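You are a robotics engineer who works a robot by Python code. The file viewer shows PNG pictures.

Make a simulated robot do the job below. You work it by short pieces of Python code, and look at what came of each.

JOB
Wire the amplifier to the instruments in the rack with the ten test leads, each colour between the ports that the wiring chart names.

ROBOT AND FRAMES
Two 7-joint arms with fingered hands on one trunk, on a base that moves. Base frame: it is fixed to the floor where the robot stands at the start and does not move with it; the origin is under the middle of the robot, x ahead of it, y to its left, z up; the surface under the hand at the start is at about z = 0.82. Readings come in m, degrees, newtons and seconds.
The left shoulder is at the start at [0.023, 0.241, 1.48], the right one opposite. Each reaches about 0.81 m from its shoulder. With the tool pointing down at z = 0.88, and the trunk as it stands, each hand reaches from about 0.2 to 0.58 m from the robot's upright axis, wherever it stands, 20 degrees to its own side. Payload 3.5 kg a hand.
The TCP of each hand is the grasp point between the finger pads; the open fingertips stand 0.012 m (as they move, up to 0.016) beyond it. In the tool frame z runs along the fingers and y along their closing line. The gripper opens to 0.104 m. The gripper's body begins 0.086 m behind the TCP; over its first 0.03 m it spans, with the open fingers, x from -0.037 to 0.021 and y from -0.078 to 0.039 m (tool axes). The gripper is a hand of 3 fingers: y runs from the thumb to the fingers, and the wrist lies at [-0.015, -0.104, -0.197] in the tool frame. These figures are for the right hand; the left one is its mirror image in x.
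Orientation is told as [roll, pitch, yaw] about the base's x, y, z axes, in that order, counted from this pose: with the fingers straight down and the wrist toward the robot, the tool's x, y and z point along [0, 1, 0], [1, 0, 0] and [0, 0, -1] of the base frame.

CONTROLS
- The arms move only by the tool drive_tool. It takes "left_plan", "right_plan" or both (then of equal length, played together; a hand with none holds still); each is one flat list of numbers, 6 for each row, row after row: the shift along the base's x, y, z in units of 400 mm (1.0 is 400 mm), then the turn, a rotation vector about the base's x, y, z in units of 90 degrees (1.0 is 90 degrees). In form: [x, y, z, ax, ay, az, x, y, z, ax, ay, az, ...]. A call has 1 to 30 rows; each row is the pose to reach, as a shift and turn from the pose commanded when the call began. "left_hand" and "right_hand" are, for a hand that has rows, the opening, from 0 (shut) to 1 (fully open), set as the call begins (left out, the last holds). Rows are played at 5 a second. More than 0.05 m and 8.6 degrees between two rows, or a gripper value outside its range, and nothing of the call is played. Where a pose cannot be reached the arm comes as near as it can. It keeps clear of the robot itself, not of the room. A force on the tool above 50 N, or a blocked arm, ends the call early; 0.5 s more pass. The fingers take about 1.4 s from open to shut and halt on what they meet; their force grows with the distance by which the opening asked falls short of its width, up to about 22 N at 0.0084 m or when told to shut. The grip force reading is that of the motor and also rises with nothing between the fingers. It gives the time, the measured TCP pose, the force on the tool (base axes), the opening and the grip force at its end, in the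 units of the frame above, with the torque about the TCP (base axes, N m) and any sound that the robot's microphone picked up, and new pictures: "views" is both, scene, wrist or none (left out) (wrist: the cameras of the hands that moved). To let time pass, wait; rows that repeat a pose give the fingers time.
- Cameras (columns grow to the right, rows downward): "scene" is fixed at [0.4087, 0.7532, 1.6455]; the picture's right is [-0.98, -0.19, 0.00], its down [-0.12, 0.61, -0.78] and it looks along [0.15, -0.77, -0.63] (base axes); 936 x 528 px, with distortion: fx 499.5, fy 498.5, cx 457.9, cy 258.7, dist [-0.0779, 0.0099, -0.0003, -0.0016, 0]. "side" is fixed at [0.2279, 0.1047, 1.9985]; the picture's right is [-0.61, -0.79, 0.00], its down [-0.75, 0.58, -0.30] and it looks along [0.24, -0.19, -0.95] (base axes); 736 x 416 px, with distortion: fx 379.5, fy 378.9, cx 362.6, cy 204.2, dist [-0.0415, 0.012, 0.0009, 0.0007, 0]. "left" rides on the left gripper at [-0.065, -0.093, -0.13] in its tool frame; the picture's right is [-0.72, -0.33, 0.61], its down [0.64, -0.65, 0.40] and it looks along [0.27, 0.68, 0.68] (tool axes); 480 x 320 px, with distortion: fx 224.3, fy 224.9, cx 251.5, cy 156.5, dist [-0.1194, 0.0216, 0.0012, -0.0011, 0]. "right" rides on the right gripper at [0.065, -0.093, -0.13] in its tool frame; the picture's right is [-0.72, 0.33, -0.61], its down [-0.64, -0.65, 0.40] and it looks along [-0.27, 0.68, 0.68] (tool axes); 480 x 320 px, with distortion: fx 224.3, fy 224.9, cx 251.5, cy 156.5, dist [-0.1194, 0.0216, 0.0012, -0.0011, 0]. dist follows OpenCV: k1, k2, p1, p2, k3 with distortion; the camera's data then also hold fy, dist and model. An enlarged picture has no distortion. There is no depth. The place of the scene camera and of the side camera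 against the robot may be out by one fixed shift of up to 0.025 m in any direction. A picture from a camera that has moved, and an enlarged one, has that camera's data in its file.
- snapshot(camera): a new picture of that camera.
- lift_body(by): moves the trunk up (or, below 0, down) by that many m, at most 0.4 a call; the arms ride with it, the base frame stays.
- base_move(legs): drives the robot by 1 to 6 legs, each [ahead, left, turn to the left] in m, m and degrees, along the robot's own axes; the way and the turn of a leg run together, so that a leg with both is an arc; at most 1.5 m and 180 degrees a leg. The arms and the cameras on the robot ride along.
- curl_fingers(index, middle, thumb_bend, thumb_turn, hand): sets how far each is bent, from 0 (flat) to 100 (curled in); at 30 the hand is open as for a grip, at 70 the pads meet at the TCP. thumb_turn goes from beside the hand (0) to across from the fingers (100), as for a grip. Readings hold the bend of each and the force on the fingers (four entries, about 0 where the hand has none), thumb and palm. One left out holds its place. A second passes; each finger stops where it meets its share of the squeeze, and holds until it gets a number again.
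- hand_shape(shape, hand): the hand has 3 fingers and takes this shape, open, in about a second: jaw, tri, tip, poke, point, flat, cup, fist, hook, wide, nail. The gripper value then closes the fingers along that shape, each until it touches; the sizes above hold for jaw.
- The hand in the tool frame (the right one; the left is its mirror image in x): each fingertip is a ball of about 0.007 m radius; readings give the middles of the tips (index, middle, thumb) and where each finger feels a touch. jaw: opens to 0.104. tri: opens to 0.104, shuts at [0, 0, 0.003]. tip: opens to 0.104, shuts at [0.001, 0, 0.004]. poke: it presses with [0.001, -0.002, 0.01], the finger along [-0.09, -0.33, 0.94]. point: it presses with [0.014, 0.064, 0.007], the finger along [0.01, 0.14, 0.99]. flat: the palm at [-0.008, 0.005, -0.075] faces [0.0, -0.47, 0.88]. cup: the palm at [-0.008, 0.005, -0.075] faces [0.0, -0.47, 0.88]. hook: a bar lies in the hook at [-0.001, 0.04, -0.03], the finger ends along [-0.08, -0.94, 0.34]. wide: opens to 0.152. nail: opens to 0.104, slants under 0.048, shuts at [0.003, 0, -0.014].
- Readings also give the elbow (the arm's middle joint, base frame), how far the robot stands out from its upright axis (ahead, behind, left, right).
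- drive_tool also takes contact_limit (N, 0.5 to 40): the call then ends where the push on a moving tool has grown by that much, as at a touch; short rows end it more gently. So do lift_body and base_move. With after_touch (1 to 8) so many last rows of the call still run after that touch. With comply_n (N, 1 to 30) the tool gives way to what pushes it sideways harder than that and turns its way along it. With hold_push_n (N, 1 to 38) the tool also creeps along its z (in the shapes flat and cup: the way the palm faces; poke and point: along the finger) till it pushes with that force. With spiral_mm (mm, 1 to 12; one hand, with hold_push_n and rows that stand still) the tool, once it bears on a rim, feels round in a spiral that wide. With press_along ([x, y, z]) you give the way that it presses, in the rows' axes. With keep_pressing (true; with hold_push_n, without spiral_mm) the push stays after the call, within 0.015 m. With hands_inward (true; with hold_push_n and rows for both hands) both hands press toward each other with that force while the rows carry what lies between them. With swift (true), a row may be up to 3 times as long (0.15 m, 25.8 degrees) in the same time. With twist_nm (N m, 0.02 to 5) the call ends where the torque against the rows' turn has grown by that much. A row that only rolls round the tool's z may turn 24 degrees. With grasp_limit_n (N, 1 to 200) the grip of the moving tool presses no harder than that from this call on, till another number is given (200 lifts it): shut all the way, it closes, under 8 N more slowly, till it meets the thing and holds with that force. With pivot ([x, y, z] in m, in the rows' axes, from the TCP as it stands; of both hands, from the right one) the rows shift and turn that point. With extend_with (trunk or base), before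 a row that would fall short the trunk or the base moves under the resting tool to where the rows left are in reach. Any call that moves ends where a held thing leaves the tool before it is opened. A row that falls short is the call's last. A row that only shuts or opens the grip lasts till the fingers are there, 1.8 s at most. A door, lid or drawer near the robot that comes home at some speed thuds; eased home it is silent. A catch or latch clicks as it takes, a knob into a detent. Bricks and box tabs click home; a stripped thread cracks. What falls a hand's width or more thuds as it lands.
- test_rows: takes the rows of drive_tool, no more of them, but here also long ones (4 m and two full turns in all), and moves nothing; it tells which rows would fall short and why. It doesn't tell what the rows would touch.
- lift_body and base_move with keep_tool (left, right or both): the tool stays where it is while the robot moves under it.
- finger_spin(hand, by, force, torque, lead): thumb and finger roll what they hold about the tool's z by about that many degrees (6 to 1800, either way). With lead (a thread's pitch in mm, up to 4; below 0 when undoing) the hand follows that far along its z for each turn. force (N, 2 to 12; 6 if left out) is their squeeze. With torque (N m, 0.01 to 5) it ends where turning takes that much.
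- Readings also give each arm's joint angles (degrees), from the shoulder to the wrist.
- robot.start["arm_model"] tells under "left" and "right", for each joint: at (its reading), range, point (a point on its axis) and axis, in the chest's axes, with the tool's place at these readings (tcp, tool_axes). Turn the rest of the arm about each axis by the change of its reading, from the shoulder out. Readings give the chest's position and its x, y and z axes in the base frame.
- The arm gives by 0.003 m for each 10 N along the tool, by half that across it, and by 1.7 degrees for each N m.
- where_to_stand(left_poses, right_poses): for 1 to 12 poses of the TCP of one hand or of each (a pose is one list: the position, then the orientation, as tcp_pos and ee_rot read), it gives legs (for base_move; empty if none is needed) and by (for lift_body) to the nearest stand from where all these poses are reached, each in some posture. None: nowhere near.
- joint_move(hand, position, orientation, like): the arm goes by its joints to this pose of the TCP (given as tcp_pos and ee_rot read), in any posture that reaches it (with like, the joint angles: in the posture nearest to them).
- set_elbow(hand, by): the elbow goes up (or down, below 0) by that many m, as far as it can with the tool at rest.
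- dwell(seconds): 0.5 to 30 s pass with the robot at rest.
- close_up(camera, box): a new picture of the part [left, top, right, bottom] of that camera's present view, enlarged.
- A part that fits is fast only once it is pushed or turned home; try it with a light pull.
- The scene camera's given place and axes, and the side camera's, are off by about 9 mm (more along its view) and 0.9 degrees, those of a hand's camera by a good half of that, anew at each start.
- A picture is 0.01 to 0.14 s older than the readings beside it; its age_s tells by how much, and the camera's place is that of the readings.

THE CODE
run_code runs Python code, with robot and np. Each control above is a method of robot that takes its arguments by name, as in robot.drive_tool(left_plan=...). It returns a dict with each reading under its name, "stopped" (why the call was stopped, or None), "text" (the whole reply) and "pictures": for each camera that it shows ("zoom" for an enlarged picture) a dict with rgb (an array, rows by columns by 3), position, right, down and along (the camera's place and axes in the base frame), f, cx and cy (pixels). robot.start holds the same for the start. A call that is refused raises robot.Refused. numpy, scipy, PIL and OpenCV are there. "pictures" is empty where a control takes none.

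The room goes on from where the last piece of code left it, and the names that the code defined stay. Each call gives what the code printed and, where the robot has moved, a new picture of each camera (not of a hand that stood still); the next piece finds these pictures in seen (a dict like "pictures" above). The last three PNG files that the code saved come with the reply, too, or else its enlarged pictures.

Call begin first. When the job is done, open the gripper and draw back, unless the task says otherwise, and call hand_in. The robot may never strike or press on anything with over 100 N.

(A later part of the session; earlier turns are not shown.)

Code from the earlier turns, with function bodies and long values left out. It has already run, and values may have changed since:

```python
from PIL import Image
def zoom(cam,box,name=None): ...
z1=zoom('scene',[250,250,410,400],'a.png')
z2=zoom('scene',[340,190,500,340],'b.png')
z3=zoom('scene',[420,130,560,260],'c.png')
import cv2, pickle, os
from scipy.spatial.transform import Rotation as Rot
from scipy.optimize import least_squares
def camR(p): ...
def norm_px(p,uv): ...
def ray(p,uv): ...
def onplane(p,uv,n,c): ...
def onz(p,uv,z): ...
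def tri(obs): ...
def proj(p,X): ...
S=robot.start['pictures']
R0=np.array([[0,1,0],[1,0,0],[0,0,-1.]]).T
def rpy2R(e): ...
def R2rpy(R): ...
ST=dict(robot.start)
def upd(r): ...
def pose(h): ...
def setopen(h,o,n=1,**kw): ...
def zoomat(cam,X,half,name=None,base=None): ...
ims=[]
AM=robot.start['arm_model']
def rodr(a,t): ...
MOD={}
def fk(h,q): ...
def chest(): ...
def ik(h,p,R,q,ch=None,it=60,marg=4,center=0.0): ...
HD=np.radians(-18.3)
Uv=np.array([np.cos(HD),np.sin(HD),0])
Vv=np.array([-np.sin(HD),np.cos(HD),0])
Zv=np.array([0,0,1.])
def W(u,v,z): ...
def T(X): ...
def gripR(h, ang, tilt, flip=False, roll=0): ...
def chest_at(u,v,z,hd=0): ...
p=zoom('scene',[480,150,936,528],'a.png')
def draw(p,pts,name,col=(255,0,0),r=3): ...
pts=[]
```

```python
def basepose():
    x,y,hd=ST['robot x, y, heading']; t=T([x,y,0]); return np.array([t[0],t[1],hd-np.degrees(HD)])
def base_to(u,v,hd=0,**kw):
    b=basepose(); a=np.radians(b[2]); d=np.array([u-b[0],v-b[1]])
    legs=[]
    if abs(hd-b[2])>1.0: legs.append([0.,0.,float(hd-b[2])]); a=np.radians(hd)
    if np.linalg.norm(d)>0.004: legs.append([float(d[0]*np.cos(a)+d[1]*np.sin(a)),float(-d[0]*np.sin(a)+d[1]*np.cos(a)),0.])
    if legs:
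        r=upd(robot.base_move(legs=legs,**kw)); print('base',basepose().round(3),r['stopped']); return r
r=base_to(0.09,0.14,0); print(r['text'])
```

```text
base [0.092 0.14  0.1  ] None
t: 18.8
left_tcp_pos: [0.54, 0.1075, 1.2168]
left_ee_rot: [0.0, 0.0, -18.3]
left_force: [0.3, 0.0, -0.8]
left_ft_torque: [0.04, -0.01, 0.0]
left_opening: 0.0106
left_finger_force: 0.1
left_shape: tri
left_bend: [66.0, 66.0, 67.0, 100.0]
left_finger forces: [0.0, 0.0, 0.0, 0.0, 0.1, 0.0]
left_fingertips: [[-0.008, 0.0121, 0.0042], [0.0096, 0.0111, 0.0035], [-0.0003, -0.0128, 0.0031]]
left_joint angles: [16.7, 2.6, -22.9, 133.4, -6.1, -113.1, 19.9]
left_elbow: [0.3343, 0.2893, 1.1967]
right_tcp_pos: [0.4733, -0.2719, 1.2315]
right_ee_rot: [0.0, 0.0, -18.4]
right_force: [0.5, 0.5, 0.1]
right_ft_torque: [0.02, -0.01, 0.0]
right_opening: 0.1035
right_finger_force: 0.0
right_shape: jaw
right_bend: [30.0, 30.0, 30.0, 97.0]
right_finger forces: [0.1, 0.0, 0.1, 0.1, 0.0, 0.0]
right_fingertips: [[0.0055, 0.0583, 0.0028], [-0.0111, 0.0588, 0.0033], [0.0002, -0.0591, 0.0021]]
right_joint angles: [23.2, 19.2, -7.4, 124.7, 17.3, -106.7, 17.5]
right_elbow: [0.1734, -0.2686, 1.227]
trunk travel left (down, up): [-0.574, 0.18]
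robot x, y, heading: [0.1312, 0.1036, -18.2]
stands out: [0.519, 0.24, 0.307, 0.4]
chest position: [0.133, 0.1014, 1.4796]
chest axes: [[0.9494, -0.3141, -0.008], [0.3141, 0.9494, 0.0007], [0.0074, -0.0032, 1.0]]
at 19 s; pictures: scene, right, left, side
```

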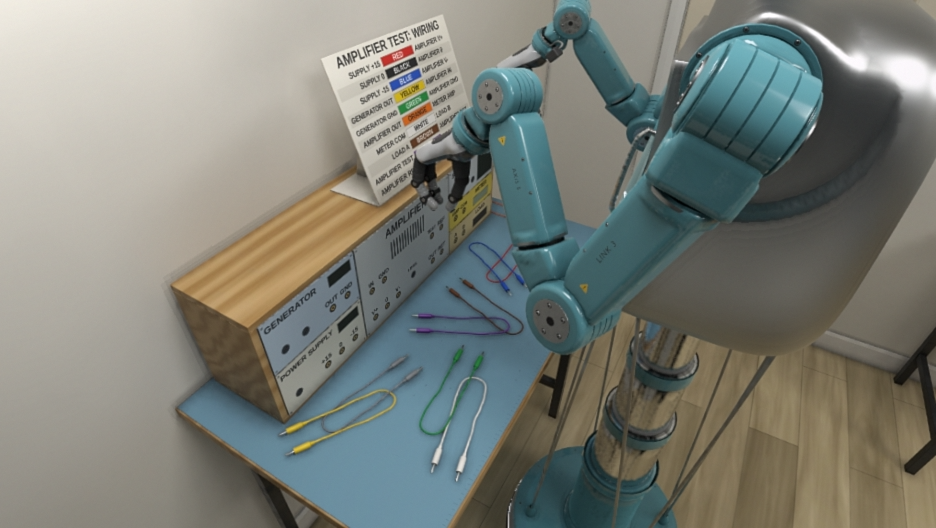

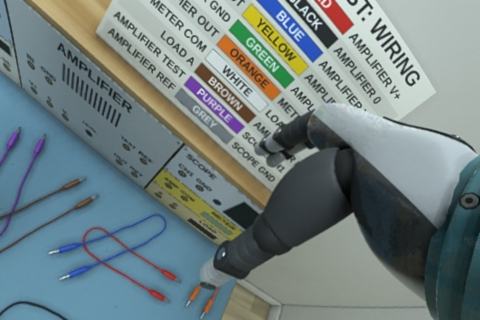

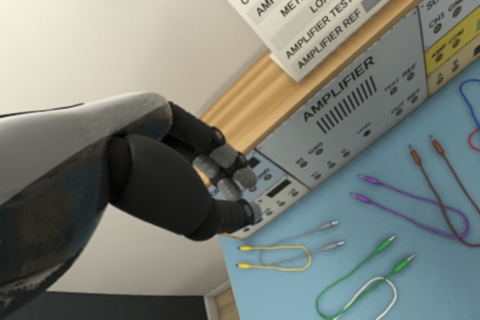

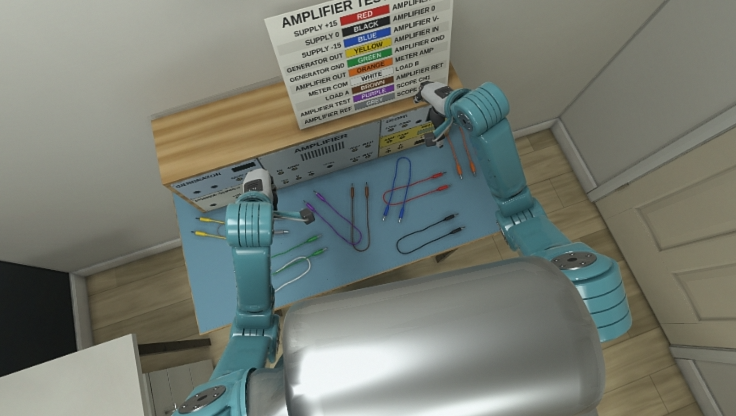

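```python
r=upd(robot.lift_body(by=-0.2)); print(r['text'])
CMD={}
def cur(h):
    p,R=pose(h); return p,R
def mkrows(h,way,step=0.04,dang=7.5,start=None):
    p0,Rr=start or cur(h); rows=[];pp,RR=p0,Rr
    for p,R in way:
        p=np.array(p,float); R=RR if R is None else R
        rv=Rot.from_matrix(R@RR.T).as_rotvec()
        n=max(1,int(np.ceil(max(np.linalg.norm(p-pp)/step,np.degrees(np.linalg.norm(rv))/dang)-1e-9)))
        for i in range(1,n+1):
            s=i/n; Ri=Rot.from_rotvec(rv*s).as_matrix()@RR
            rows.append((pp+(p-pp)*s,Ri))
        pp,RR=p,R
    return rows
def flat(h,rows):
    p0,Rr=cur(h)
    return [float(x) for p,R in rows for x in np.r_[(p-p0)/0.4,Rot.from_matrix(R@Rr.T).as_rotvec()/(np.pi/2)]]
def test(h,way):
    return robot.test_rows(**{h+'_plan':flat(h,[(np.array(p),R) for p,R in way])})['text']
def brief(h):
    p,R=pose(h); return f"{h} uvz {T(p).round(4)} F {T(ST[h+'_force']).round(1)} open {ST[h+'_opening']} ff {ST[h+'_finger_force']} q {np.round(ST[h+'_joint angles']).astype(int)}"
def move(h,way,step=0.04,dang=7.5,quiet=False,**kw):
    rows=mkrows(h,way,step,dang); goal=rows[-1]
    while rows:
        n=min(len(rows),24)
        while n>1 and np.linalg.norm(Rot.from_matrix(rows[n-1][1]@cur(h)[1].T).as_rotvec())>2.6: n-=1
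        r=upd(robot.drive_tool(**{h+'_plan':flat(h,rows[:n])},**kw)); 
        last=rows[n-1]; rows=rows[n:]
        if r['stopped']: print('STOPPED',r['stopped']); break
        if np.linalg.norm(pose(h)[0]-last[0])>0.008: print('SHORT',r['text'][:300]); break
    p,R=pose(h); e=np.linalg.norm(p-goal[0]); ea=np.degrees(np.linalg.norm(Rot.from_matrix(R@goal[1].T).as_rotvec()))
    r['err']=(e,ea); 
    for k in r:
        if 'sound' in k or 'heard' in k: print(k,r[k])
    if not quiet: print(brief(h),'err %.4f %.1f'%(e,ea))
    return r
for h,v in(('right',-0.0),('left',0.33)):
    print(test(h,[(W(0.5,v,1.0),gripR(h,0,25)),(W(0.665,v,0.86),gripR(h,0,25))]))
```

```text
t: 21.8
left_tcp_pos: [0.5412, 0.1086, 1.0191]
left_ee_rot: [0.0, -0.1, -18.3]
left_force: [0.1, 0.0, 0.2]
left_ft_torque: [-0.02, -0.02, -0.01]
left_opening: 0.0106
left_finger_force: 0.0
left_shape: tri
left_bend: [66.0, 66.0, 67.0, 100.0]
left_finger forces: [0.0, 0.1, 0.0, 0.0, 0.0, 0.0]
left_fingertips: [[-0.008, 0.0121, 0.0042], [0.0096, 0.0111, 0.0035], [-0.0003, -0.0128, 0.0031]]
left_joint angles: [15.9, -1.8, -21.9, 138.3, -11.8, -114.5, 14.4]
left_elbow: [0.325, 0.2693, 0.9892]
right_tcp_pos: [0.4746, -0.2708, 1.0327]
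right_ee_rot: [0.0, 0.0, -18.4]
right_force: [-0.9, 0.6, -0.5]
right_ft_torque: [-0.01, -0.02, 0.0]
right_opening: 0.1035
right_finger_force: 0.0
right_shape: jaw
right_bend: [30.0, 30.0, 30.0, 97.0]
right_finger forces: [0.1, 0.0, 0.0, 0.0, 0.1, 0.0]
right_fingertips: [[0.0055, 0.0583, 0.0028], [-0.0111, 0.0588, 0.0033], [0.0002, -0.0591, 0.0021]]
right_joint angles: [24.3, 22.0, -7.6, 130.2, 19.4, -108.3, 20.7]
right_elbow: [0.1835, -0.2806, 1.0226]
trunk travel left (down, up): [-0.374, 0.38]
robot x, y, heading: [0.1314, 0.1038, -18.2]
stands out: [0.519, 0.24, 0.297, 0.415]
chest position: [0.1561, 0.0946, 1.2801]
chest axes: [[0.9467, -0.3132, -0.075], [0.3141, 0.9494, 0.0], [0.0712, -0.0235, 0.9972]]
every row is in reach
right fingertips at the last pose, as now bent (base frame): [[0.646, -0.153, 0.854], [0.661, -0.157, 0.86], [0.614, -0.266, 0.858]]
every row is in reach
left fingertips at the last pose, as now bent (base frame): [[0.726, 0.094, 0.851], [0.74, 0.089, 0.858], [0.74, 0.116, 0.856]]
at 22 s; pictures: scene, right, left, side
```

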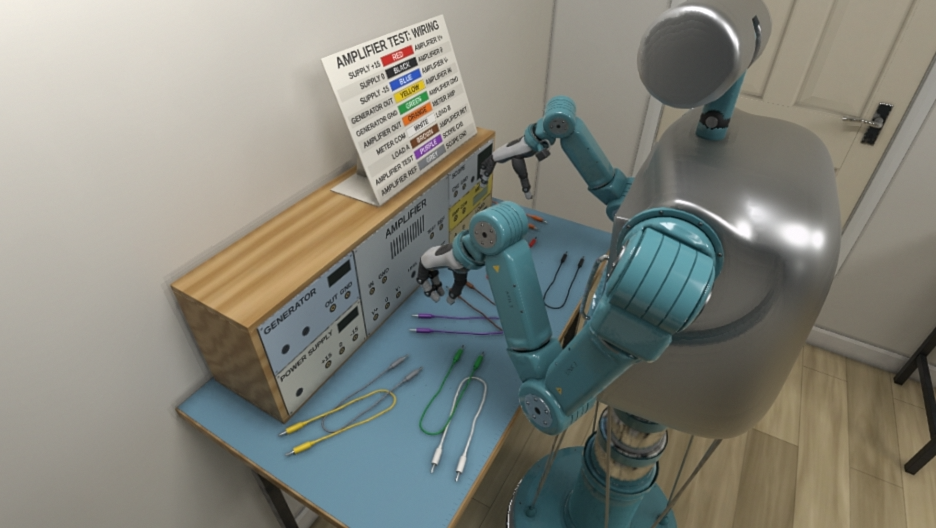

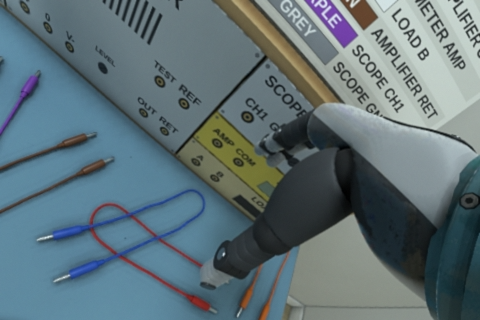

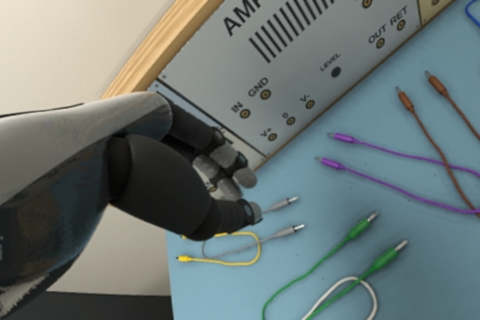

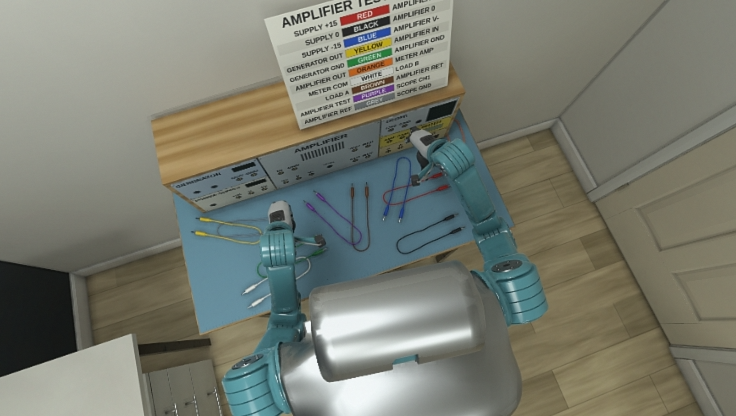

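```python
CAL=[]
def full(cam):
    r=robot.snapshot(camera=cam); return r['pictures'][cam]
def grab(h,tiles=True):
    p=full(h); P,R=pose(h)
    out=[]
    for b in ([0,0,240,160],[240,0,480,160],[0,160,240,320],[120,60,360,220]):
        z=zoom(h,b); z['cam']=h; z['tcp']=(P,R); z['k']=len(CAL); out.append(z)
    CAL.append(out); return out
upd(robot.hand_shape(shape='tip',hand='right')); upd(robot.hand_shape(shape='tip',hand='left'))
setopen('right',0.3); setopen('left',0.3)
grab('left');grab('right')
for (u,v,z,a,t) in [(0.5,0.35,1.0,60,10),(0.53,0.4,0.97,30,20),(0.55,0.42,0.95,0,25),(0.55,0.28,0.95,0,25),(0.53,0.15,0.97,0,25),(0.52,0.15,1.0,-25,25),(0.52,0.3,1.02,-30,30),(0.52,0.3,0.97,20,35),(0.52,0.45,0.97,55,25),(0.5,0.52,1.0,80,5)]:
    r=move('left',[(W(u,v,z),gripR('left',a,t))]); 
    if r['stopped']: break
    grab('left')
Image.fromarray(np.vstack([np.hstack([CAL[k][i]['rgb'] for i in range(3)]) for k in(3,4,7)])).save('a.png')
```

```text
left uvz [0.5004 0.3509 1.0007] F [ 0.8  0.2 -0.1] open 0.0286 ff 0.1 q [  15   21   -9  136   25 -101   -6] err 0.0012 0.2
left uvz [0.5307 0.3999 0.9693] F [ 0.3 -0.6 -0.4] open 0.0286 ff 0.0 q [ 10  34  -3 124  49 -80 -42] err 0.0010 0.4
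left uvz [0.5494 0.4197 0.9513] F [ 0.1  0.6 -0.1] open 0.0286 ff 0.0 q [ 16  40  -4 106  74 -79 -81] err 0.0015 0.2
left uvz [0.5508 0.2778 0.9512] F [ 0.9 -0.   0.3] open 0.0286 ff 0.0 q [ 23  26 -21 112  55 -79 -64] err 0.0026 0.5
left uvz [0.5281 0.1527 0.9677] F [-0.2  0.5 -0.6] open 0.0286 ff 0.1 q [ 28  13 -36 115  38 -81 -49] err 0.0041 0.4
left uvz [0.5202 0.1497 1.0002] F [ 0.3 -0.3 -0.9] open 0.0286 ff 0.1 q [ 38  15 -35 108  63 -88 -69] err 0.0004 0.5
left uvz [0.5214 0.2993 1.0199] F [ 0.3 -0.9  0. ] open 0.0286 ff 0.0 q [ 31  34 -16 113  82 -92 -88] err 0.0016 0.3
left uvz [0.5218 0.3006 0.97  ] F [0.9 0.7 0.1] open 0.0286 ff 0.1 q [  8  24 -17 133  27 -76 -47] err 0.0019 0.2
left uvz [0.5189 0.4497 0.97  ] F [-0.3  0.   0. ] open 0.0286 ff 0.0 q [  3  24   4 131  24 -85 -29] err 0.0012 0.2
left uvz [0.5011 0.5191 0.9999] F [-0.7  1.  -0.3] open 0.0286 ff 0.0 q [  10   23   23  127   33 -100  -13] err 0.0014 0.1
at 42 s; pictures: scene, right, left, side, a.png
```

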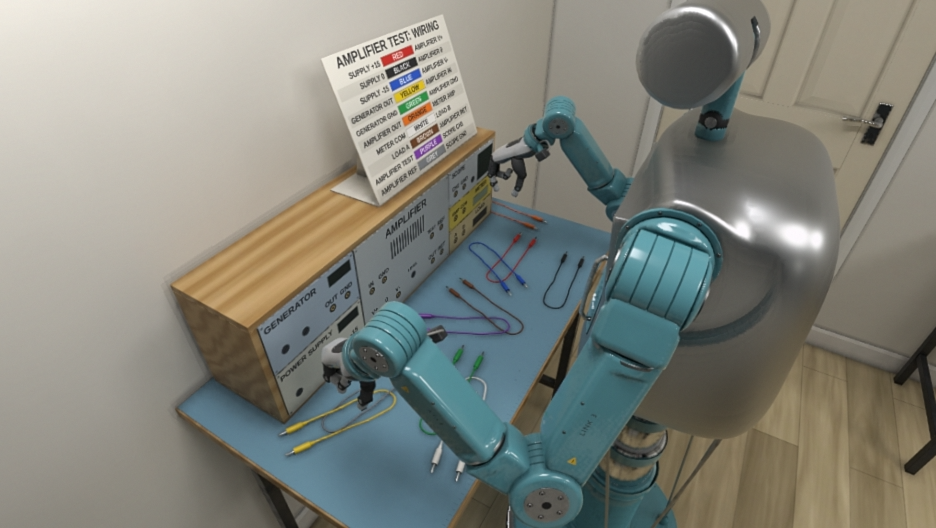

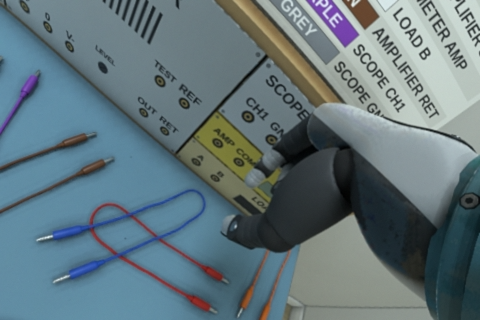

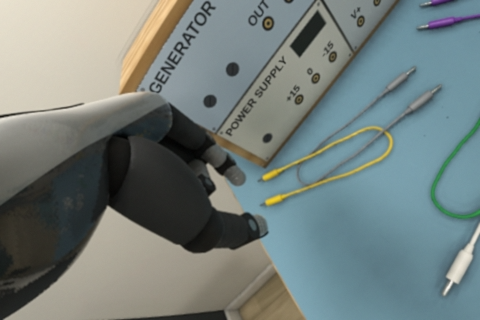

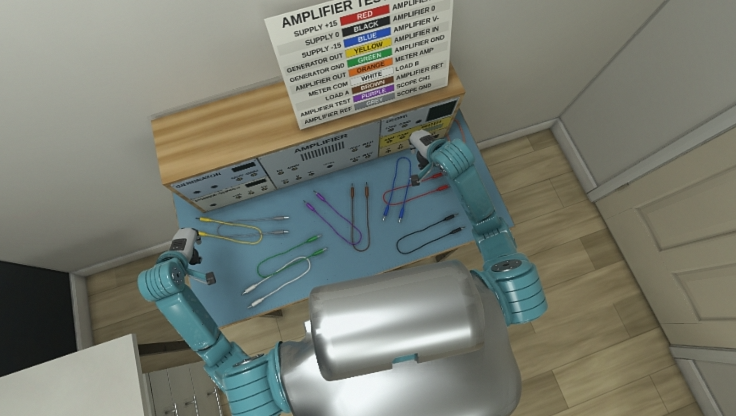

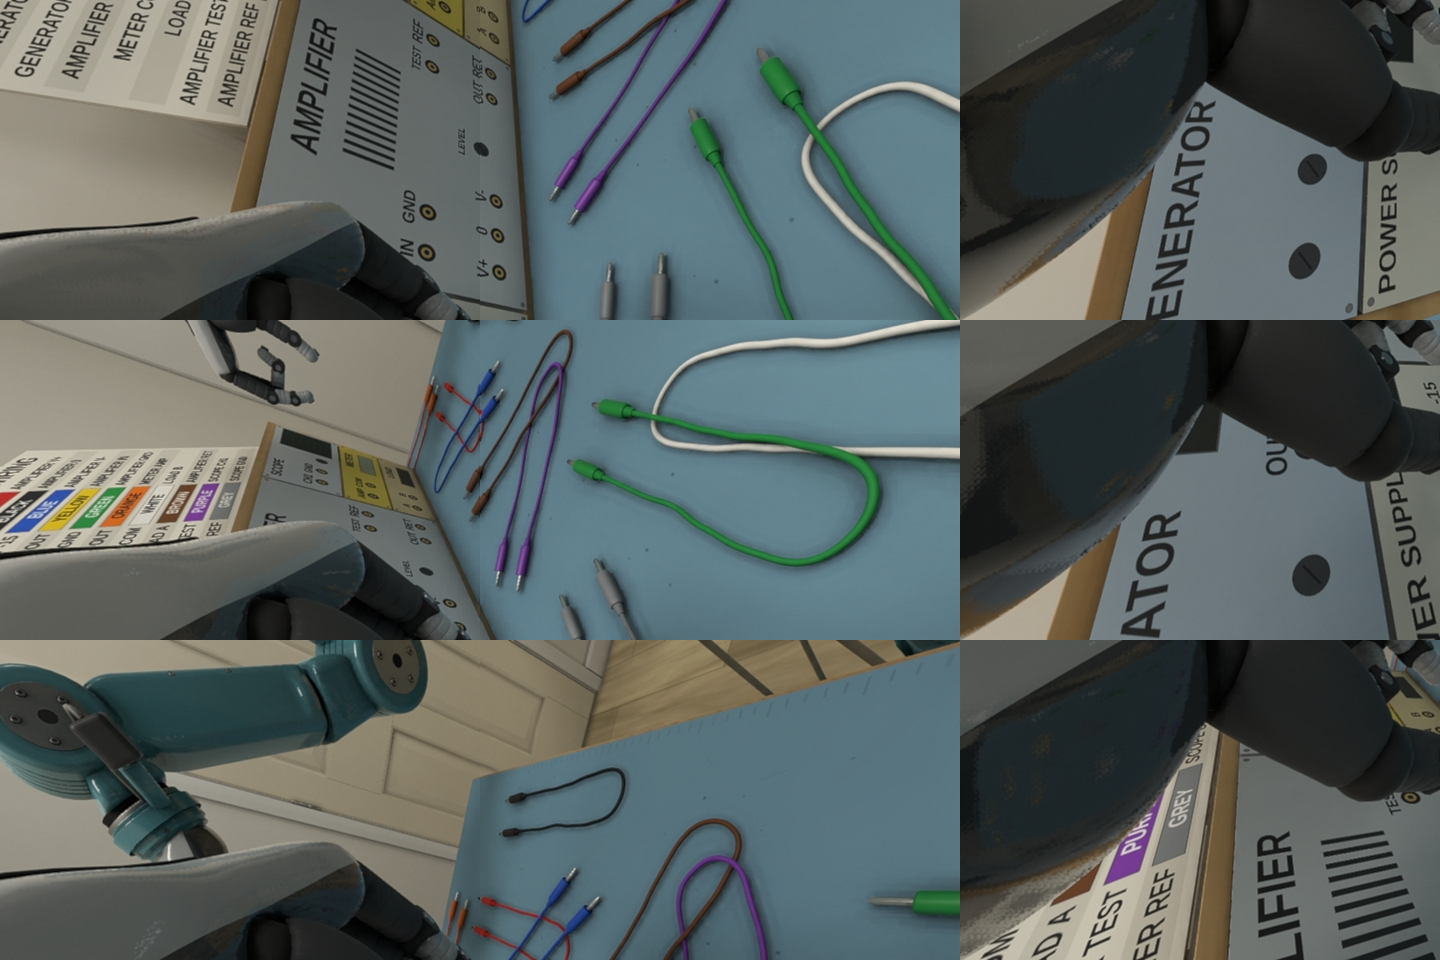

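```python
for (u,v,z,a,t) in [(0.5,-0.07,1.0,-60,10),(0.53,-0.12,0.97,-30,20),(0.55,-0.14,0.95,0,25),(0.55,0.0,0.95,0,25),(0.53,0.13,0.97,-10,25),(0.52,0.15,1.0,-45,25),(0.52,0.18,1.0,-70,10),(0.52,0.0,0.97,-30,35),(0.52,-0.15,0.97,-55,25),(0.48,-0.25,1.02,-80,5)]:
    r=move('right',[(W(u,v,z),gripR('right',a,t))]); 
    if r['stopped']: break
    grab('right')
FIX=[]
for cam,boxes in (('scene',[[270,260,400,380],[350,200,480,330],[410,150,520,270]]),('side',[[190,165,290,225],[260,140,360,200],[340,115,440,175]])):
    for b in boxes:
        z=zoom(cam,b); z['cam']=cam; FIX.append(z)
pickle.dump((CAL,FIX),open('cal.pkl','wb'))
p=zoom('right',[150,40,230,93],'a.png')
```

```text
right uvz [ 0.501  -0.0701  1.0001] F [ 0.1 -0.3 -0.6] open 0.0312 ff 0.0 q [ 17  28 -15 136  28 -97   2] err 0.0010 0.3
right uvz [ 0.5286 -0.1196  0.968 ] F [ 0.2 -0.  -0.3] open 0.0312 ff 0.1 q [ 12  42 -10 124  51 -73 -34] err 0.0025 0.5
right uvz [ 0.5511 -0.14    0.9512] F [-0.1 -0.1  0.7] open 0.0312 ff 0.0 q [ 19  48 -13 106  79 -71 -79] err 0.0017 0.3
right uvz [ 0.5502 -0.0011  0.9493] F [0.7 0.  0.2] open 0.0312 ff 0.0 q [ 26  32 -28 113  58 -72 -60] err 0.0013 0.2
right uvz [0.529  0.1309 0.9745] F [0.2 0.5 0.5] open 0.0312 ff 0.0 q [ 31  13 -42 117  29 -82 -34] err 0.0047 0.6
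right uvz [0.5192 0.1498 0.998 ] F [ 0.   0.2 -0.8] open 0.0312 ff 0.0 q [ 35   3 -54 116  -2 -98   4] err 0.0022 0.6
right uvz [0.5197 0.1808 0.9982] F [0.1 0.8 0.2] open 0.0312 ff 0.0 q [  40   -4  -55  107   -1 -106   32] err 0.0020 0.1
right uvz [ 0.5219 -0.0002  0.9707] F [-0.5 -0.2 -0.3] open 0.0312 ff 0.1 q [ 36  44 -58 133  15 -71   1] err 0.0020 0.4
right uvz [ 0.5194 -0.1485  0.9687] F [0.  0.6 0.1] open 0.0312 ff 0.0 q [ 27  65 -43 132  26 -66  19] err 0.0021 0.2
right uvz [ 0.4786 -0.2509  1.0212] F [0.7 0.  0.4] open 0.0312 ff 0.1 q [ 20 100 -35 131  53 -42  44] err 0.0021 0.4
at 57 s; pictures: scene, right, side, a.png
```

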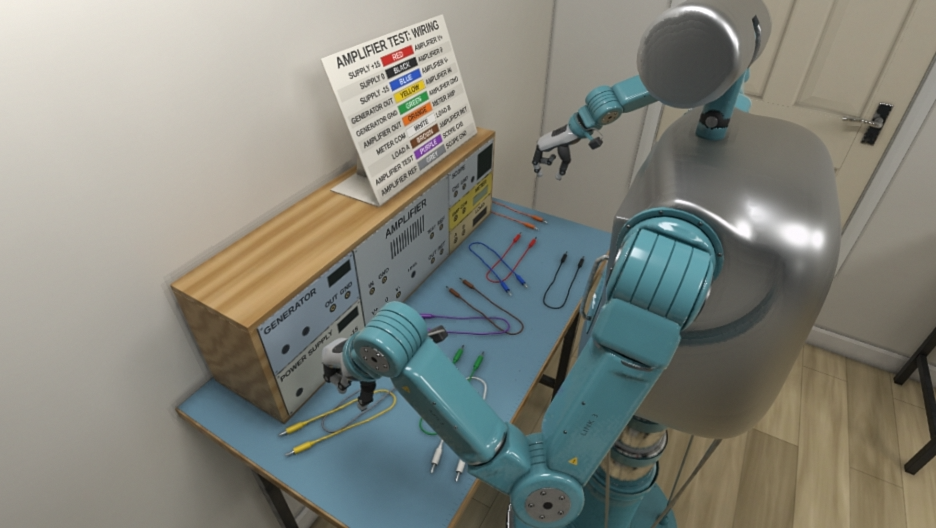

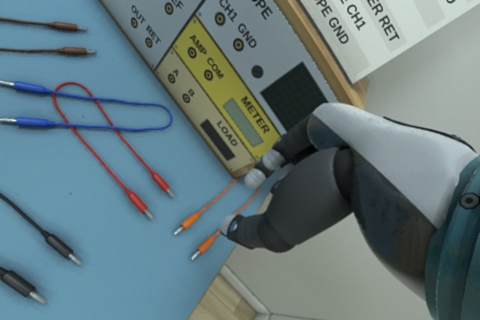

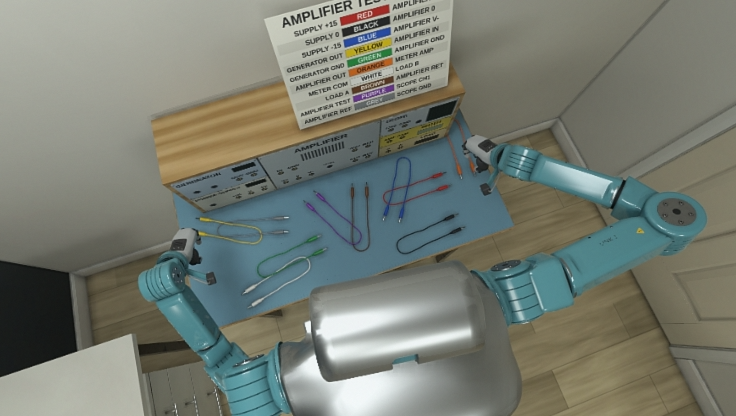

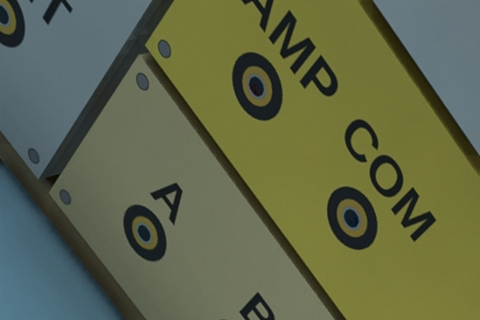

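```python
J0={}
for n,(p,uv) in {'+15':(z1,(464,397)),'S0':(z1,(513,348)),'-15':(z1,(559,302)),'GOUT':(z1,(482,201)),'GGND':(z1,(533,155)),'V+':(z2,(314,444)),'A0':(z2,(355,404)),'V-':(z2,(393,366)),'IN':(z2,(302,354)),'AGND':(z2,(344,314)),
  'TEST':(z2,(510,160)),'REF':(z2,(542,130)),'OUT':(z2,(513,247)),'RET':(z2,(544,215)),'AMP':(z2,(593,99)),'COM':(z2,(621,72)),'A':(z2,(593,176)),'B':(z2,(620,148)),'CH1':(z3,(329,260)),'SGND':(z3,(363,231))}.items():
    J0[n]=onplane(p,uv,Uv,0.6795); print(n,T(J0[n]).round(4),end='; ')
def rectify(p,X,half=0.03,res=0.0005,e1=None,e2=None):
    e1=-Vv if e1 is None else e1; e2=-Zv if e2 is None else e2
    hx,hy=(half,half) if np.isscalar(half) else half
    gx=np.arange(-int(round(hx/res)),int(round(hx/res))+1)*res;gy=np.arange(-int(round(hy/res)),int(round(hy/res))+1)*res
    A,B=np.meshgrid(gx,gy); P=X+A[...,None]*e1+B[...,None]*e2
    uv=proj(p,P.reshape(-1,3)).astype(np.float32)
    bad=((P.reshape(-1,3)-p['position'])@p['along']<0.01); uv[bad]=-100
    uv=uv.reshape(A.shape+(2,))
    return cv2.remap(p['rgb'],uv[...,0],uv[...,1],cv2.INTER_LINEAR,borderValue=(128,128,128))
o=rectify(p,J0['AMP'],0.03,0.0002)
pp=seen['right']
a=rectify(FIX[0],J0['GGND'],0.03,0.0002); b=rectify(FIX[3],J0['GGND'],0.03,0.0002); c=rectify(CAL[12][0],J0['TEST'],0.03,0.0002)
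p=zoom('right',[150,40,230,93]); o=rectify(p,J0['AMP'],0.03,0.0002)
Image.fromarray(np.hstack([o,a,b,c])).save('a.png')
```

```text
+15 [0.6795 0.4242 0.8794]; S0 [0.6795 0.382  0.8783]; -15 [0.6795 0.34   0.8773]; GOUT [0.6795 0.3811 0.9965]; GGND [0.6795 0.3386 0.9958]; V+ [0.6795 0.2695 0.8752]; A0 [0.6795 0.2267 0.8734]; V- [0.6795 0.1847 0.8723]; IN [0.6795 0.2686 0.9497]; AGND [0.6795 0.2267 0.9493]; TEST [0.6795 0.0356 0.9439]; REF [ 0.6795 -0.007   0.9429]; OUT [0.6795 0.0362 0.8677]; RET [ 0.6795 -0.0067  0.8675]; AMP [ 0.6795 -0.0792  0.9266]; COM [ 0.6795 -0.1218  0.926 ]; A [ 0.6795 -0.0788  0.8563]; B [ 0.6795 -0.1212  0.856 ]; CH1 [ 0.6795 -0.0798  0.9988]; SGND [ 0.6795 -0.1232  0.9971];
at 57 s; pictures: a.png
```

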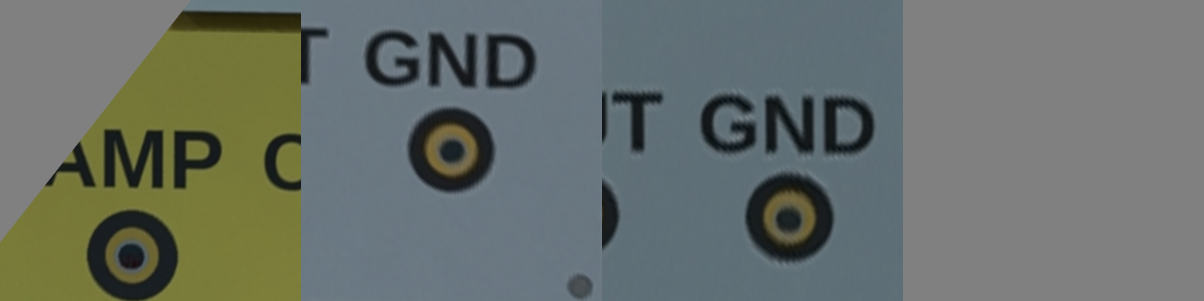

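```python
def ring_tpl(res):
    n=int(0.0115/res); g=np.arange(-n*4-2,n*4+2)+0.5; g=g*res/4; r=np.hypot(*np.meshgrid(g,g))
    t=np.where(r>0.009,1.0,np.where(r>0.0053,0.2,np.where(r>0.0026,0.9,0.25)))
    return cv2.resize(t.astype(np.float32),(2*n+1,2*n+1),interpolation=cv2.INTER_AREA)
def find_jack(p,X,search=0.018,res=0.0004):
    H,Wd=p['rgb'].shape[:2]; c=proj(p,X)[0]
    if (X-p['position'])@p['along']<0.03 or not(5<c[0]<Wd-5 and 5<c[1]<H-5): return None
    im=rectify(p,X,search+0.0115,res).astype(np.float32)[...,0]; t=cv2.GaussianBlur(ring_tpl(res),(0,0),1.2)
    m=cv2.matchTemplate(im,t,cv2.TM_CCOEFF_NORMED); _,s,_,(i,j)=cv2.minMaxLoc(m)
    if i in(0,m.shape[1]-1) or j in(0,m.shape[0]-1): return None
    di=0.5*(m[j,i-1]-m[j,i+1])/(m[j,i-1]-2*m[j,i]+m[j,i+1]); dj=0.5*(m[j-1,i]-m[j+1,i])/(m[j-1,i]-2*m[j,i]+m[j+1,i])
    Y=X-Vv*(i+di-(m.shape[1]-1)/2)*res-Zv*(j+dj-(m.shape[0]-1)/2)*res
    return s,proj(p,Y)[0],Y
CORR={c:np.zeros(6) for c in('left','right','scene','side')}
def fixcam(p,cam,c=None):
    c=CORR[cam] if c is None else c; R=camR(p); q=dict(p); q['position']=np.array(p['position'])+R@c[:3]; R=R@Rot.from_rotvec(c[3:]).as_matrix()
    q['right'],q['down'],q['along']=R.T; q['cam']=cam; return q
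JN=list(J0); JK={n:J0[n]+W(0.004,0.002,-0.013) for n in JN}
def collect(search,thr=0.8):
    obs=[]
    for z in [z for g in CAL for z in g]+FIX:
        q=fixcam(z,z['cam'])
        for n in JN:
            f=find_jack(q,JK[n],search)
            if f and f[0]>thr: obs.append((z,n,f[1],f[0]))
    return obs
CAMS=['left','right','scene','side']
def solve(obs,poses=False):
    zs={}
    for z,n,uv,s in obs: zs.setdefault(id(z),(z,[],[])); zs[id(z)][1].append(JN.index(n)); zs[id(z)][2].append(uv)
    def res(x,det=False):
        X=x[24:84].reshape(-1,3); out=[];D=[]
        for z,ii,uv in zs.values():
            k=CAMS.index(z['cam']); q=fixcam(z,z['cam'],x[6*k:6*k+6]); d=(X[ii]-q['position'])@q['along']
            e=(proj(q,X[ii])-np.array(uv))/z['f']*d[:,None]*1000; out.append(e.ravel()); D.append((z['cam'],z.get('k'),e))
        if det: return D
        pr=[x[6*k:6*k+6]/(np.array([.005]*3+[.009]*3)*(1 if k<2 else 3))*0.3 for k in range(4)]
        return np.concatenate(out+pr)
    x0=np.concatenate([CORR[c] for c in CAMS]+[JK[n] for n in JN])
    s=least_squares(res,x0,loss='soft_l1',f_scale=0.5,x_scale=0.001)
    for k,c in enumerate(CAMS): CORR[c]=s.x[6*k:6*k+6]
    for i,n in enumerate(JN): JK[n]=s.x[24+3*i:27+3*i]
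    return res(s.x,True)
for sr in(0.02,0.01):
    obs=collect(sr); D=solve(obs); print(len(obs),np.median(np.concatenate([np.linalg.norm(d[2],axis=1) for d in D])))
for c in CAMS: print(c,(CORR[c][:3]*1000).round(1),np.degrees(CORR[c][3:]).round(2))
for n in JN: print(n,T(JK[n]).round(4),sum(o[1]==n for o in obs))
G={}
for c,k,e in D: G.setdefault((c,k),[]).append(e)
for k,e in G.items(): e=np.vstack(e); print(k,len(e),e.mean(0).round(2),e.std(0).round(2))
```

```text
263 1.2816228672691723
288 0.5803570954056383
left [16.3 24.6 12.8] [ 3.87 -0.77  0.36]
right [ 3.4  0.5 -4.4] [ 0.05 -0.2  -0.2 ]
scene [12.6 13.   0.5] [ 0.29  0.4  -0.43]
side [ 3.9  7.  21.6] [-0.32 -0.24  0.35]
+15 [0.6661 0.4135 0.8619] 13
S0 [0.6651 0.3715 0.8616] 16
-15 [0.6641 0.3292 0.862 ] 19
GOUT [0.6647 0.3709 0.9816] 12
GGND [0.6642 0.3292 0.982 ] 13
V+ [0.6622 0.2588 0.863 ] 24
A0 [0.6609 0.2165 0.8637] 22
V- [0.6607 0.1749 0.8635] 23
IN [0.6629 0.2592 0.9383] 22
AGND [0.6617 0.2169 0.9385] 18
TEST [0.6591 0.0294 0.9385] 12
REF [ 0.6591 -0.0126  0.9382] 12
OUT [0.6589 0.0294 0.8625] 18
RET [ 0.662  -0.0113  0.8589] 17
AMP [ 0.6577 -0.0827  0.9241] 8
COM [ 0.6576 -0.1249  0.9235] 9
A [ 0.6572 -0.0826  0.8542] 13
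B [ 0.6569 -0.1248  0.8536] 10
CH1 [ 0.6582 -0.083   0.9959] 5
SGND [ 0.6576 -0.1247  0.9957] 2
('left', 0) 12 [-0.36  1.08] [1.82 1.13]
('right', 1) 19 [-0.07 -0.27] [0.12 0.49]
('left', 2) 11 [1.37 1.25] [0.68 0.97]
('left', 3) 13 [-0.6  -0.34] [0.98 2.95]
('left', 4) 3 [ 0.83 -3.44] [0.72 2.15]
('left', 5) 5 [-2.87 -6.34] [2.64 4.59]
('left', 9) 8 [-0.17 -2.89] [1.7  3.59]
('left', 10) 13 [0.35 0.06] [1.08 1.7 ]
('left', 11) 9 [-1.26 -0.71] [1.42 0.7 ]
('right', 12) 13 [0.35 0.03] [0.18 0.36]
('right', 13) 18 [-0.59 -0.13] [0.28 0.5 ]
('right', 14) 13 [-0.45  0.14] [0.33 0.27]
('right', 15) 12 [ 1.03 -0.01] [0.46 0.19]
('right', 16) 8 [-1.18  1.11] [0.3  0.25]
('right', 17) 20 [0.42 0.08] [0.31 1.06]
('right', 18) 17 [-0.19 -0.41] [0.34 0.29]
('right', 19) 20 [ 0.31 -0.21] [0.42 0.43]
('right', 20) 12 [-0.1   0.04] [0.23 0.15]
('right', 21) 11 [0.02 0.16] [0.24 0.23]
('scene', None) 26 [ 0.01 -0.02] [0.25 0.29]
('side', None) 25 [-0.07 -0.03] [0.58 0.31]
at 57 s; pictures: none, as the robot has not moved
```

```python
D=solve([o for o in obs if o[0]['cam']!='left'])
JK['RET']=JK['OUT']-Vv*0.042
for it in range(2):
    obs=[o for o in collect(0.006) if o[0]['cam']!='left']; D=solve(obs)
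for n in JN: print(n,T(JK[n]).round(4),sum(o[1]==n for o in obs),end='; ')
CORR['left']=np.zeros(6)
print()
for g in CAL:
    for z in g:
        if z['cam']!='left': continue
        for n in JN:
            f=find_jack(z,JK[n],0.02)
            if f and f[0]>0.8: print(z['k'],n,(T(f[2]-JK[n])[1:]*1000).round(1),end=' | ')
```

```text
+15 [0.6651 0.413  0.8612] 9; S0 [0.6643 0.371  0.8615] 11; -15 [0.6634 0.3288 0.8618] 13; GOUT [0.6643 0.3708 0.9816] 10; GGND [0.6635 0.3289 0.982 ] 10; V+ [0.662  0.259  0.8622] 15; A0 [0.661  0.217  0.8628] 13; V- [0.6605 0.1751 0.8627] 14; IN [0.6622 0.259  0.9382] 13; AGND [0.6615 0.2171 0.9382] 11; TEST [0.6585 0.0294 0.9385] 11; REF [ 0.6579 -0.0126  0.9383] 10; OUT [0.6583 0.0293 0.8624] 17; RET [ 0.6576 -0.0127  0.8625] 16; AMP [ 0.6568 -0.0827  0.9243] 8; COM [ 0.6561 -0.1248  0.9242] 6; A [ 0.6564 -0.0827  0.8545] 13; B [ 0.6558 -0.1247  0.8544] 9; CH1 [ 0.6571 -0.0828  0.9962] 5; SGND [ 0.6563 -0.1245  0.9962] 2; 
0 V+ [ 5. 15.] | 0 A0 [ 5.2 14.8] | 0 V- [ 5.7 14.8] | 0 IN [ 4.7 14.1] | 0 AGND [ 5.  14.2] | 0 TEST [ 7.  13.9] | 0 OUT [ 7.3 15. ] | 0 RET [ 8.1 15. ] | 0 -15 [ 4.6 14.8] | 0 V+ [ 5.  14.9] | 0 A0 [ 5.3 14.6] | 0 V- [ 5.7 14.6] | 0 IN [ 4.8 14.1] | 0 AGND [ 5.  14.1] | 2 V+ [ 3.9 18.2] | 2 A0 [ 4.6 17.7] | 2 V- [ 5.3 17.5] | 2 AGND [ 3.9 16.5] | 2 OUT [ 7.7 17.2] | 2 RET [ 8.8 17.1] | 2 S0 [ 2.1 18.7] | 2 -15 [ 2.8 18.4] | 2 V+ [ 3.9 18.1] | 2 A0 [ 4.7 17.6] | 2 V- [ 5.3 17.4] | 2 IN [ 3.4 16.5] | 2 AGND [ 3.9 16.4] | 3 IN [ 1.3 13.4] | 3 AGND [ 1.5 13.4] | 3 TEST [ 3.3 13. ] | 3 REF [ 3.6 13.1] | 3 AMP [ 5.1 13.3] | 3 V+ [ 1.8 14.3] | 3 A0 [ 2.4 14. ] | 3 V- [ 2.7 14. ] | 3 OUT [ 4.2 14.2] | 3 RET [ 4.9 14.2] | 3 A [ 6.3 14.3] | 3 B [ 7.1 14.4] | 3 S0 [ 0.8 14.6] | 3 -15 [ 1.2 14.4] | 3 V+ [ 1.9 14.3] | 3 A0 [ 2.5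 13.9] | 3 V- [ 2.8 13.9] | 3 IN [ 1.4 13.4] | 3 AGND [ 1.6 13.4] | 4 V- [ 3.6 14.8] | 4 TEST [ 4.2 14.7] | 4 REF [ 4.6 14.9] | 4 OUT [ 5.1 15.6] | 4 RET [ 6.  15.7] | 4 CH1 [ 4.6 14.8] | 4 SGND [ 5.3 14.9] | 4 -15 [ 2.  14.6] | 4 V- [ 3.8 14.8] | 4 TEST [ 4.3 14.8] | 4 REF [ 4.9 15. ] | 4 OUT [ 5.4 15.6] | 4 RET [ 6.4 15.8] | 4 AMP [ 6.6 15.5] | 4 CH1 [ 4.9 14.8] | 4 SGND [ 5.7 14.9] | 5 OUT [-0.9 13.6] | 5 RET [-0.8 13.7] | 5 AMP [-1.4 13.9] | 5 COM [-1.4 14.2] | 5 A [-0.4 14. ] | 5 B [-0.2 14.2] | 5 SGND [-2.5 14.2] | 5 V- [-0.3 13. ] | 5 OUT [-0.8 13.7] | 5 RET [-0.4 13.8] | 5 AMP [-1.1 13.9] | 5 COM [-1.1 14.2] | 5 A [-0.1 14.2] | 5 B [ 0.1 14.3] | 5 SGND [-2.2 14.3] | 6 B [ 0.5 15. ] | 6 OUT [-0.  13.9] | 6 A [ 0.5 14.7] | 6 B [ 0.8 15. ] | 7 B [ 4.7 17.1] | 8 RET [-0.8 14.6] | 8 A [-0.8 15.2] | 9 TEST [ 0.  14.8] | 9 REF [ 0. 15.] | 9 AMP [ 0.5 15.2] | 9 COM [ 0.8 15.4] | 9 CH1 [-0.3 15.3] | 9 SGND [-0.2 15.4] | 9 V- [ 0.5 14.4] | 9 GOUT [ 1.5 14.9] | 9 GGND [ 1.3 14.6] | 9 IN [ 0.6 14.4] | 9 V+ [ 0.7 14.4] | 9 A0 [ 0.7 14.2] | 9 V- [ 0.6 14.3] | 9 IN [ 0.6 14.4] | 9 TEST [ 0.1 14.8] | 9 REF [ 0.1 15.1] | 9 OUT [ 0.6 15.1] | 9 RET [ 0.9 15.2] | 10 GGND [ 0.2 14.8] | 10 +15 [-0.1 16.7] | 10 S0 [ 0.3 16.5] | 10 -15 [ 0.8 16.2] | 10 V+ [ 1.7 16. ] | 10 A0 [ 2.4 15.6] | 10 V- [ 2.8 15.5] | 10 +15 [-0.1 16.7] | 10 S0 [ 0.4 16.5] | 10 -15 [ 0.9 16.2] | 10 GGND [ 0.3 14.8] | 11 +15 [ 5.6 16.1] | 11 S0 [ 6.4 15.9] | 11 -15 [ 7.2 15.6] | 11 GOUT [ 6.  14.1] | 11 GGND [ 6.5 13.6] | 11 V+ [ 8.6 15.5] | 11 A0 [ 9.6 15.1] | 11 +15 [ 5.7 15.9] | 11 S0 [ 6.4 15.8] |
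at 57 s; pictures: none, as the robot has not moved
```

```python
obsL=[]
for g in CAL:
    for z in g:
        if z['cam']!='left': continue
        for n in JN:
            f=find_jack(z,JK[n]+W(0,0.003,0.015),0.008)
            if f and f[0]>0.8: obsL.append((z,n,f[1],f[0]))
D=solve(obs+obsL)
obs=collect(0.005); D=solve(obs)
for c in CAMS: print(c,(CORR[c][:3]*1000).round(1),np.degrees(CORR[c][3:]).round(2))
for n in JN: print(n,T(JK[n]).round(4),sum(o[1]==n for o in obs),end='; ')
G={}
for c,k,e in D: G.setdefault((c,k),[]).append(e)
print()
for k,e in G.items(): e=np.vstack(e); print(k,len(e),e.mean(0).round(2),e.std(0).round(2))
```

```text
left [11.2  5.4  5.9] [0.62 0.02 0.07]
right [ 5.  -0.3 -5.7] [-0.1  -0.28 -0.21]
scene [14.7 15.8 -8.4] [ 0.47  0.35 -0.03]
side [ 2.   8.5 17.5] [-0.28 -0.14  0.6 ]
+15 [0.6667 0.4135 0.8624] 13; S0 [0.6657 0.3714 0.8625] 17; -15 [0.6649 0.3292 0.8627] 20; GOUT [0.6658 0.3715 0.9828] 12; GGND [0.6649 0.3293 0.9833] 14; V+ [0.6631 0.2591 0.8633] 24; A0 [0.6622 0.2171 0.8636] 22; V- [0.6615 0.1751 0.8636] 26; IN [0.6633 0.2591 0.9395] 22; AGND [0.6624 0.2169 0.9395] 18; TEST [0.6586 0.0289 0.9401] 17; REF [ 0.6577 -0.0132  0.9402] 15; OUT [0.6584 0.0289 0.8638] 26; RET [ 0.6574 -0.0132  0.864 ] 25; AMP [ 0.6559 -0.0833  0.9264] 13; COM [ 0.6551 -0.1255  0.9265] 10; A [ 0.656  -0.0832  0.8561] 20; B [ 0.6552 -0.1253  0.8561] 17; CH1 [ 0.6563 -0.0835  0.9987] 8; SGND [ 0.6549 -0.1251  0.999 ] 7; 
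('left', 0) 14 [-0.21  0.42] [0.26 0.38]
('right', 1) 19 [0.09 0.06] [0.37 0.29]
('left', 2) 14 [0.89 0.51] [0.3  0.25]
('left', 3) 19 [-1.37  0.06] [0.22 0.28]
('left', 4) 18 [ 0.05 -0.27] [0.27 0.28]
('left', 5) 15 [-0.67  1.11] [0.21 0.28]
('left', 6) 5 [-0.2  -0.26] [0.24 0.14]
('left', 7) 2 [ 0.07 -1.56] [0.02 0.01]
('left', 8) 1 [0.48 0.88] [0. 0.]
('left', 9) 20 [ 0.61 -1.69] [0.2  0.58]
('left', 10) 13 [0.56 0.15] [0.33 0.07]
('left', 11) 9 [-0.21 -0.55] [0.33 0.45]
('right', 12) 13 [0.33 0.12] [0.09 0.14]
('right', 13) 18 [-0.61 -0.28] [0.15 0.28]
('right', 14) 13 [-0.45  0.09] [0.18 0.12]
('right', 15) 12 [ 0.95 -0.09] [0.41 0.08]
('right', 16) 8 [-1.31  1.  ] [0.27 0.07]
('right', 17) 20 [0.48 0.12] [0.16 0.28]
('right', 18) 17 [-0.27 -0.93] [0.16 0.19]
('right', 19) 20 [0.33 0.18] [0.15 0.15]
('right', 20) 12 [0.04 0.22] [0.06 0.14]
('right', 21) 11 [-0.3  -0.22] [0.18 0.18]
('scene', None) 28 [-0.  0.] [0.1  0.12]
('side', None) 25 [ 0. -0.] [0.11 0.1 ]
at 57 s; pictures: none, as the robot has not moved
```

```python
def tips(h):
    P,R=pose(h); return np.array(ST[h+'_fingertips'])@R.T+P
def look(cam,X,half_m,name=None):
    # enlarged picture of about +-half_m (vertical) round X; returns corrected camera dict
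    base=dict(S[cam])
    if cam in('left','right'):
        P0,Rr0=np.array(robot.start[cam+'_tcp_pos']),rpy2R(robot.start[cam+'_ee_rot']); P,R=pose(cam); M=R@Rr0.T
        base['position']=P+M@(S[cam]['position']-P0)
        for k in('right','down','along'): base[k]=M@S[cam][k]
    q=fixcam(base,cam); c=proj(q,X)[0]; d=(X-q['position'])@q['along']; H,Wd=base['rgb'].shape[:2]
    hy=min(max(half_m/d*base['f'],H/12),H/2); hx=hy*Wd/H
    c=np.clip(c,[hx,hy],[Wd-hx,H-hy])
    z=zoom(cam,[c[0]-hx,c[1]-hy,c[0]+hx,c[1]+hy],name); o=fixcam(z,cam); o['raw']=z
    if cam in('left','right'): o['tcp']=pose(cam); o['q']=np.array(ST[cam+'_joint angles'])
    return o
def circ(im,p,X,r,col):
    c=proj(p,X)[0]; d=(X-p['position'])@p['along']; cv2.circle(im,(int(round(c[0]*8)),int(round(c[1]*8))),int(round(r/d*p['f']*8)),col,1,cv2.LINE_AA,3)
ims=[];ims2=[]
for h in('left','right'):
    p=look(h,pose(h)[0],0.03); im=p['rgb'].copy()
    for X in tips(h)[[0,2]]: circ(im,p['raw'],X,0.0075,(255,0,0)); circ(im,p,X,0.0075,(0,255,0))
    ims.append(im)
    row=[]
    for cam in('scene','side'):
        p=look(cam,pose(h)[0],0.03); im=p['rgb'].copy()
        for X in tips(h)[[0,2]]: circ(im,p,X,0.0075,(0,255,0))
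        H,Wd=im.shape[:2]; row.append(im[H//2-160:H//2+160,Wd//2-240:Wd//2+240])
    ims2.append(np.hstack([ims[-1]]+row))
Image.fromarray(np.vstack(ims2)).save('a.png')
```

```text
at 57 s; pictures: a.png
```

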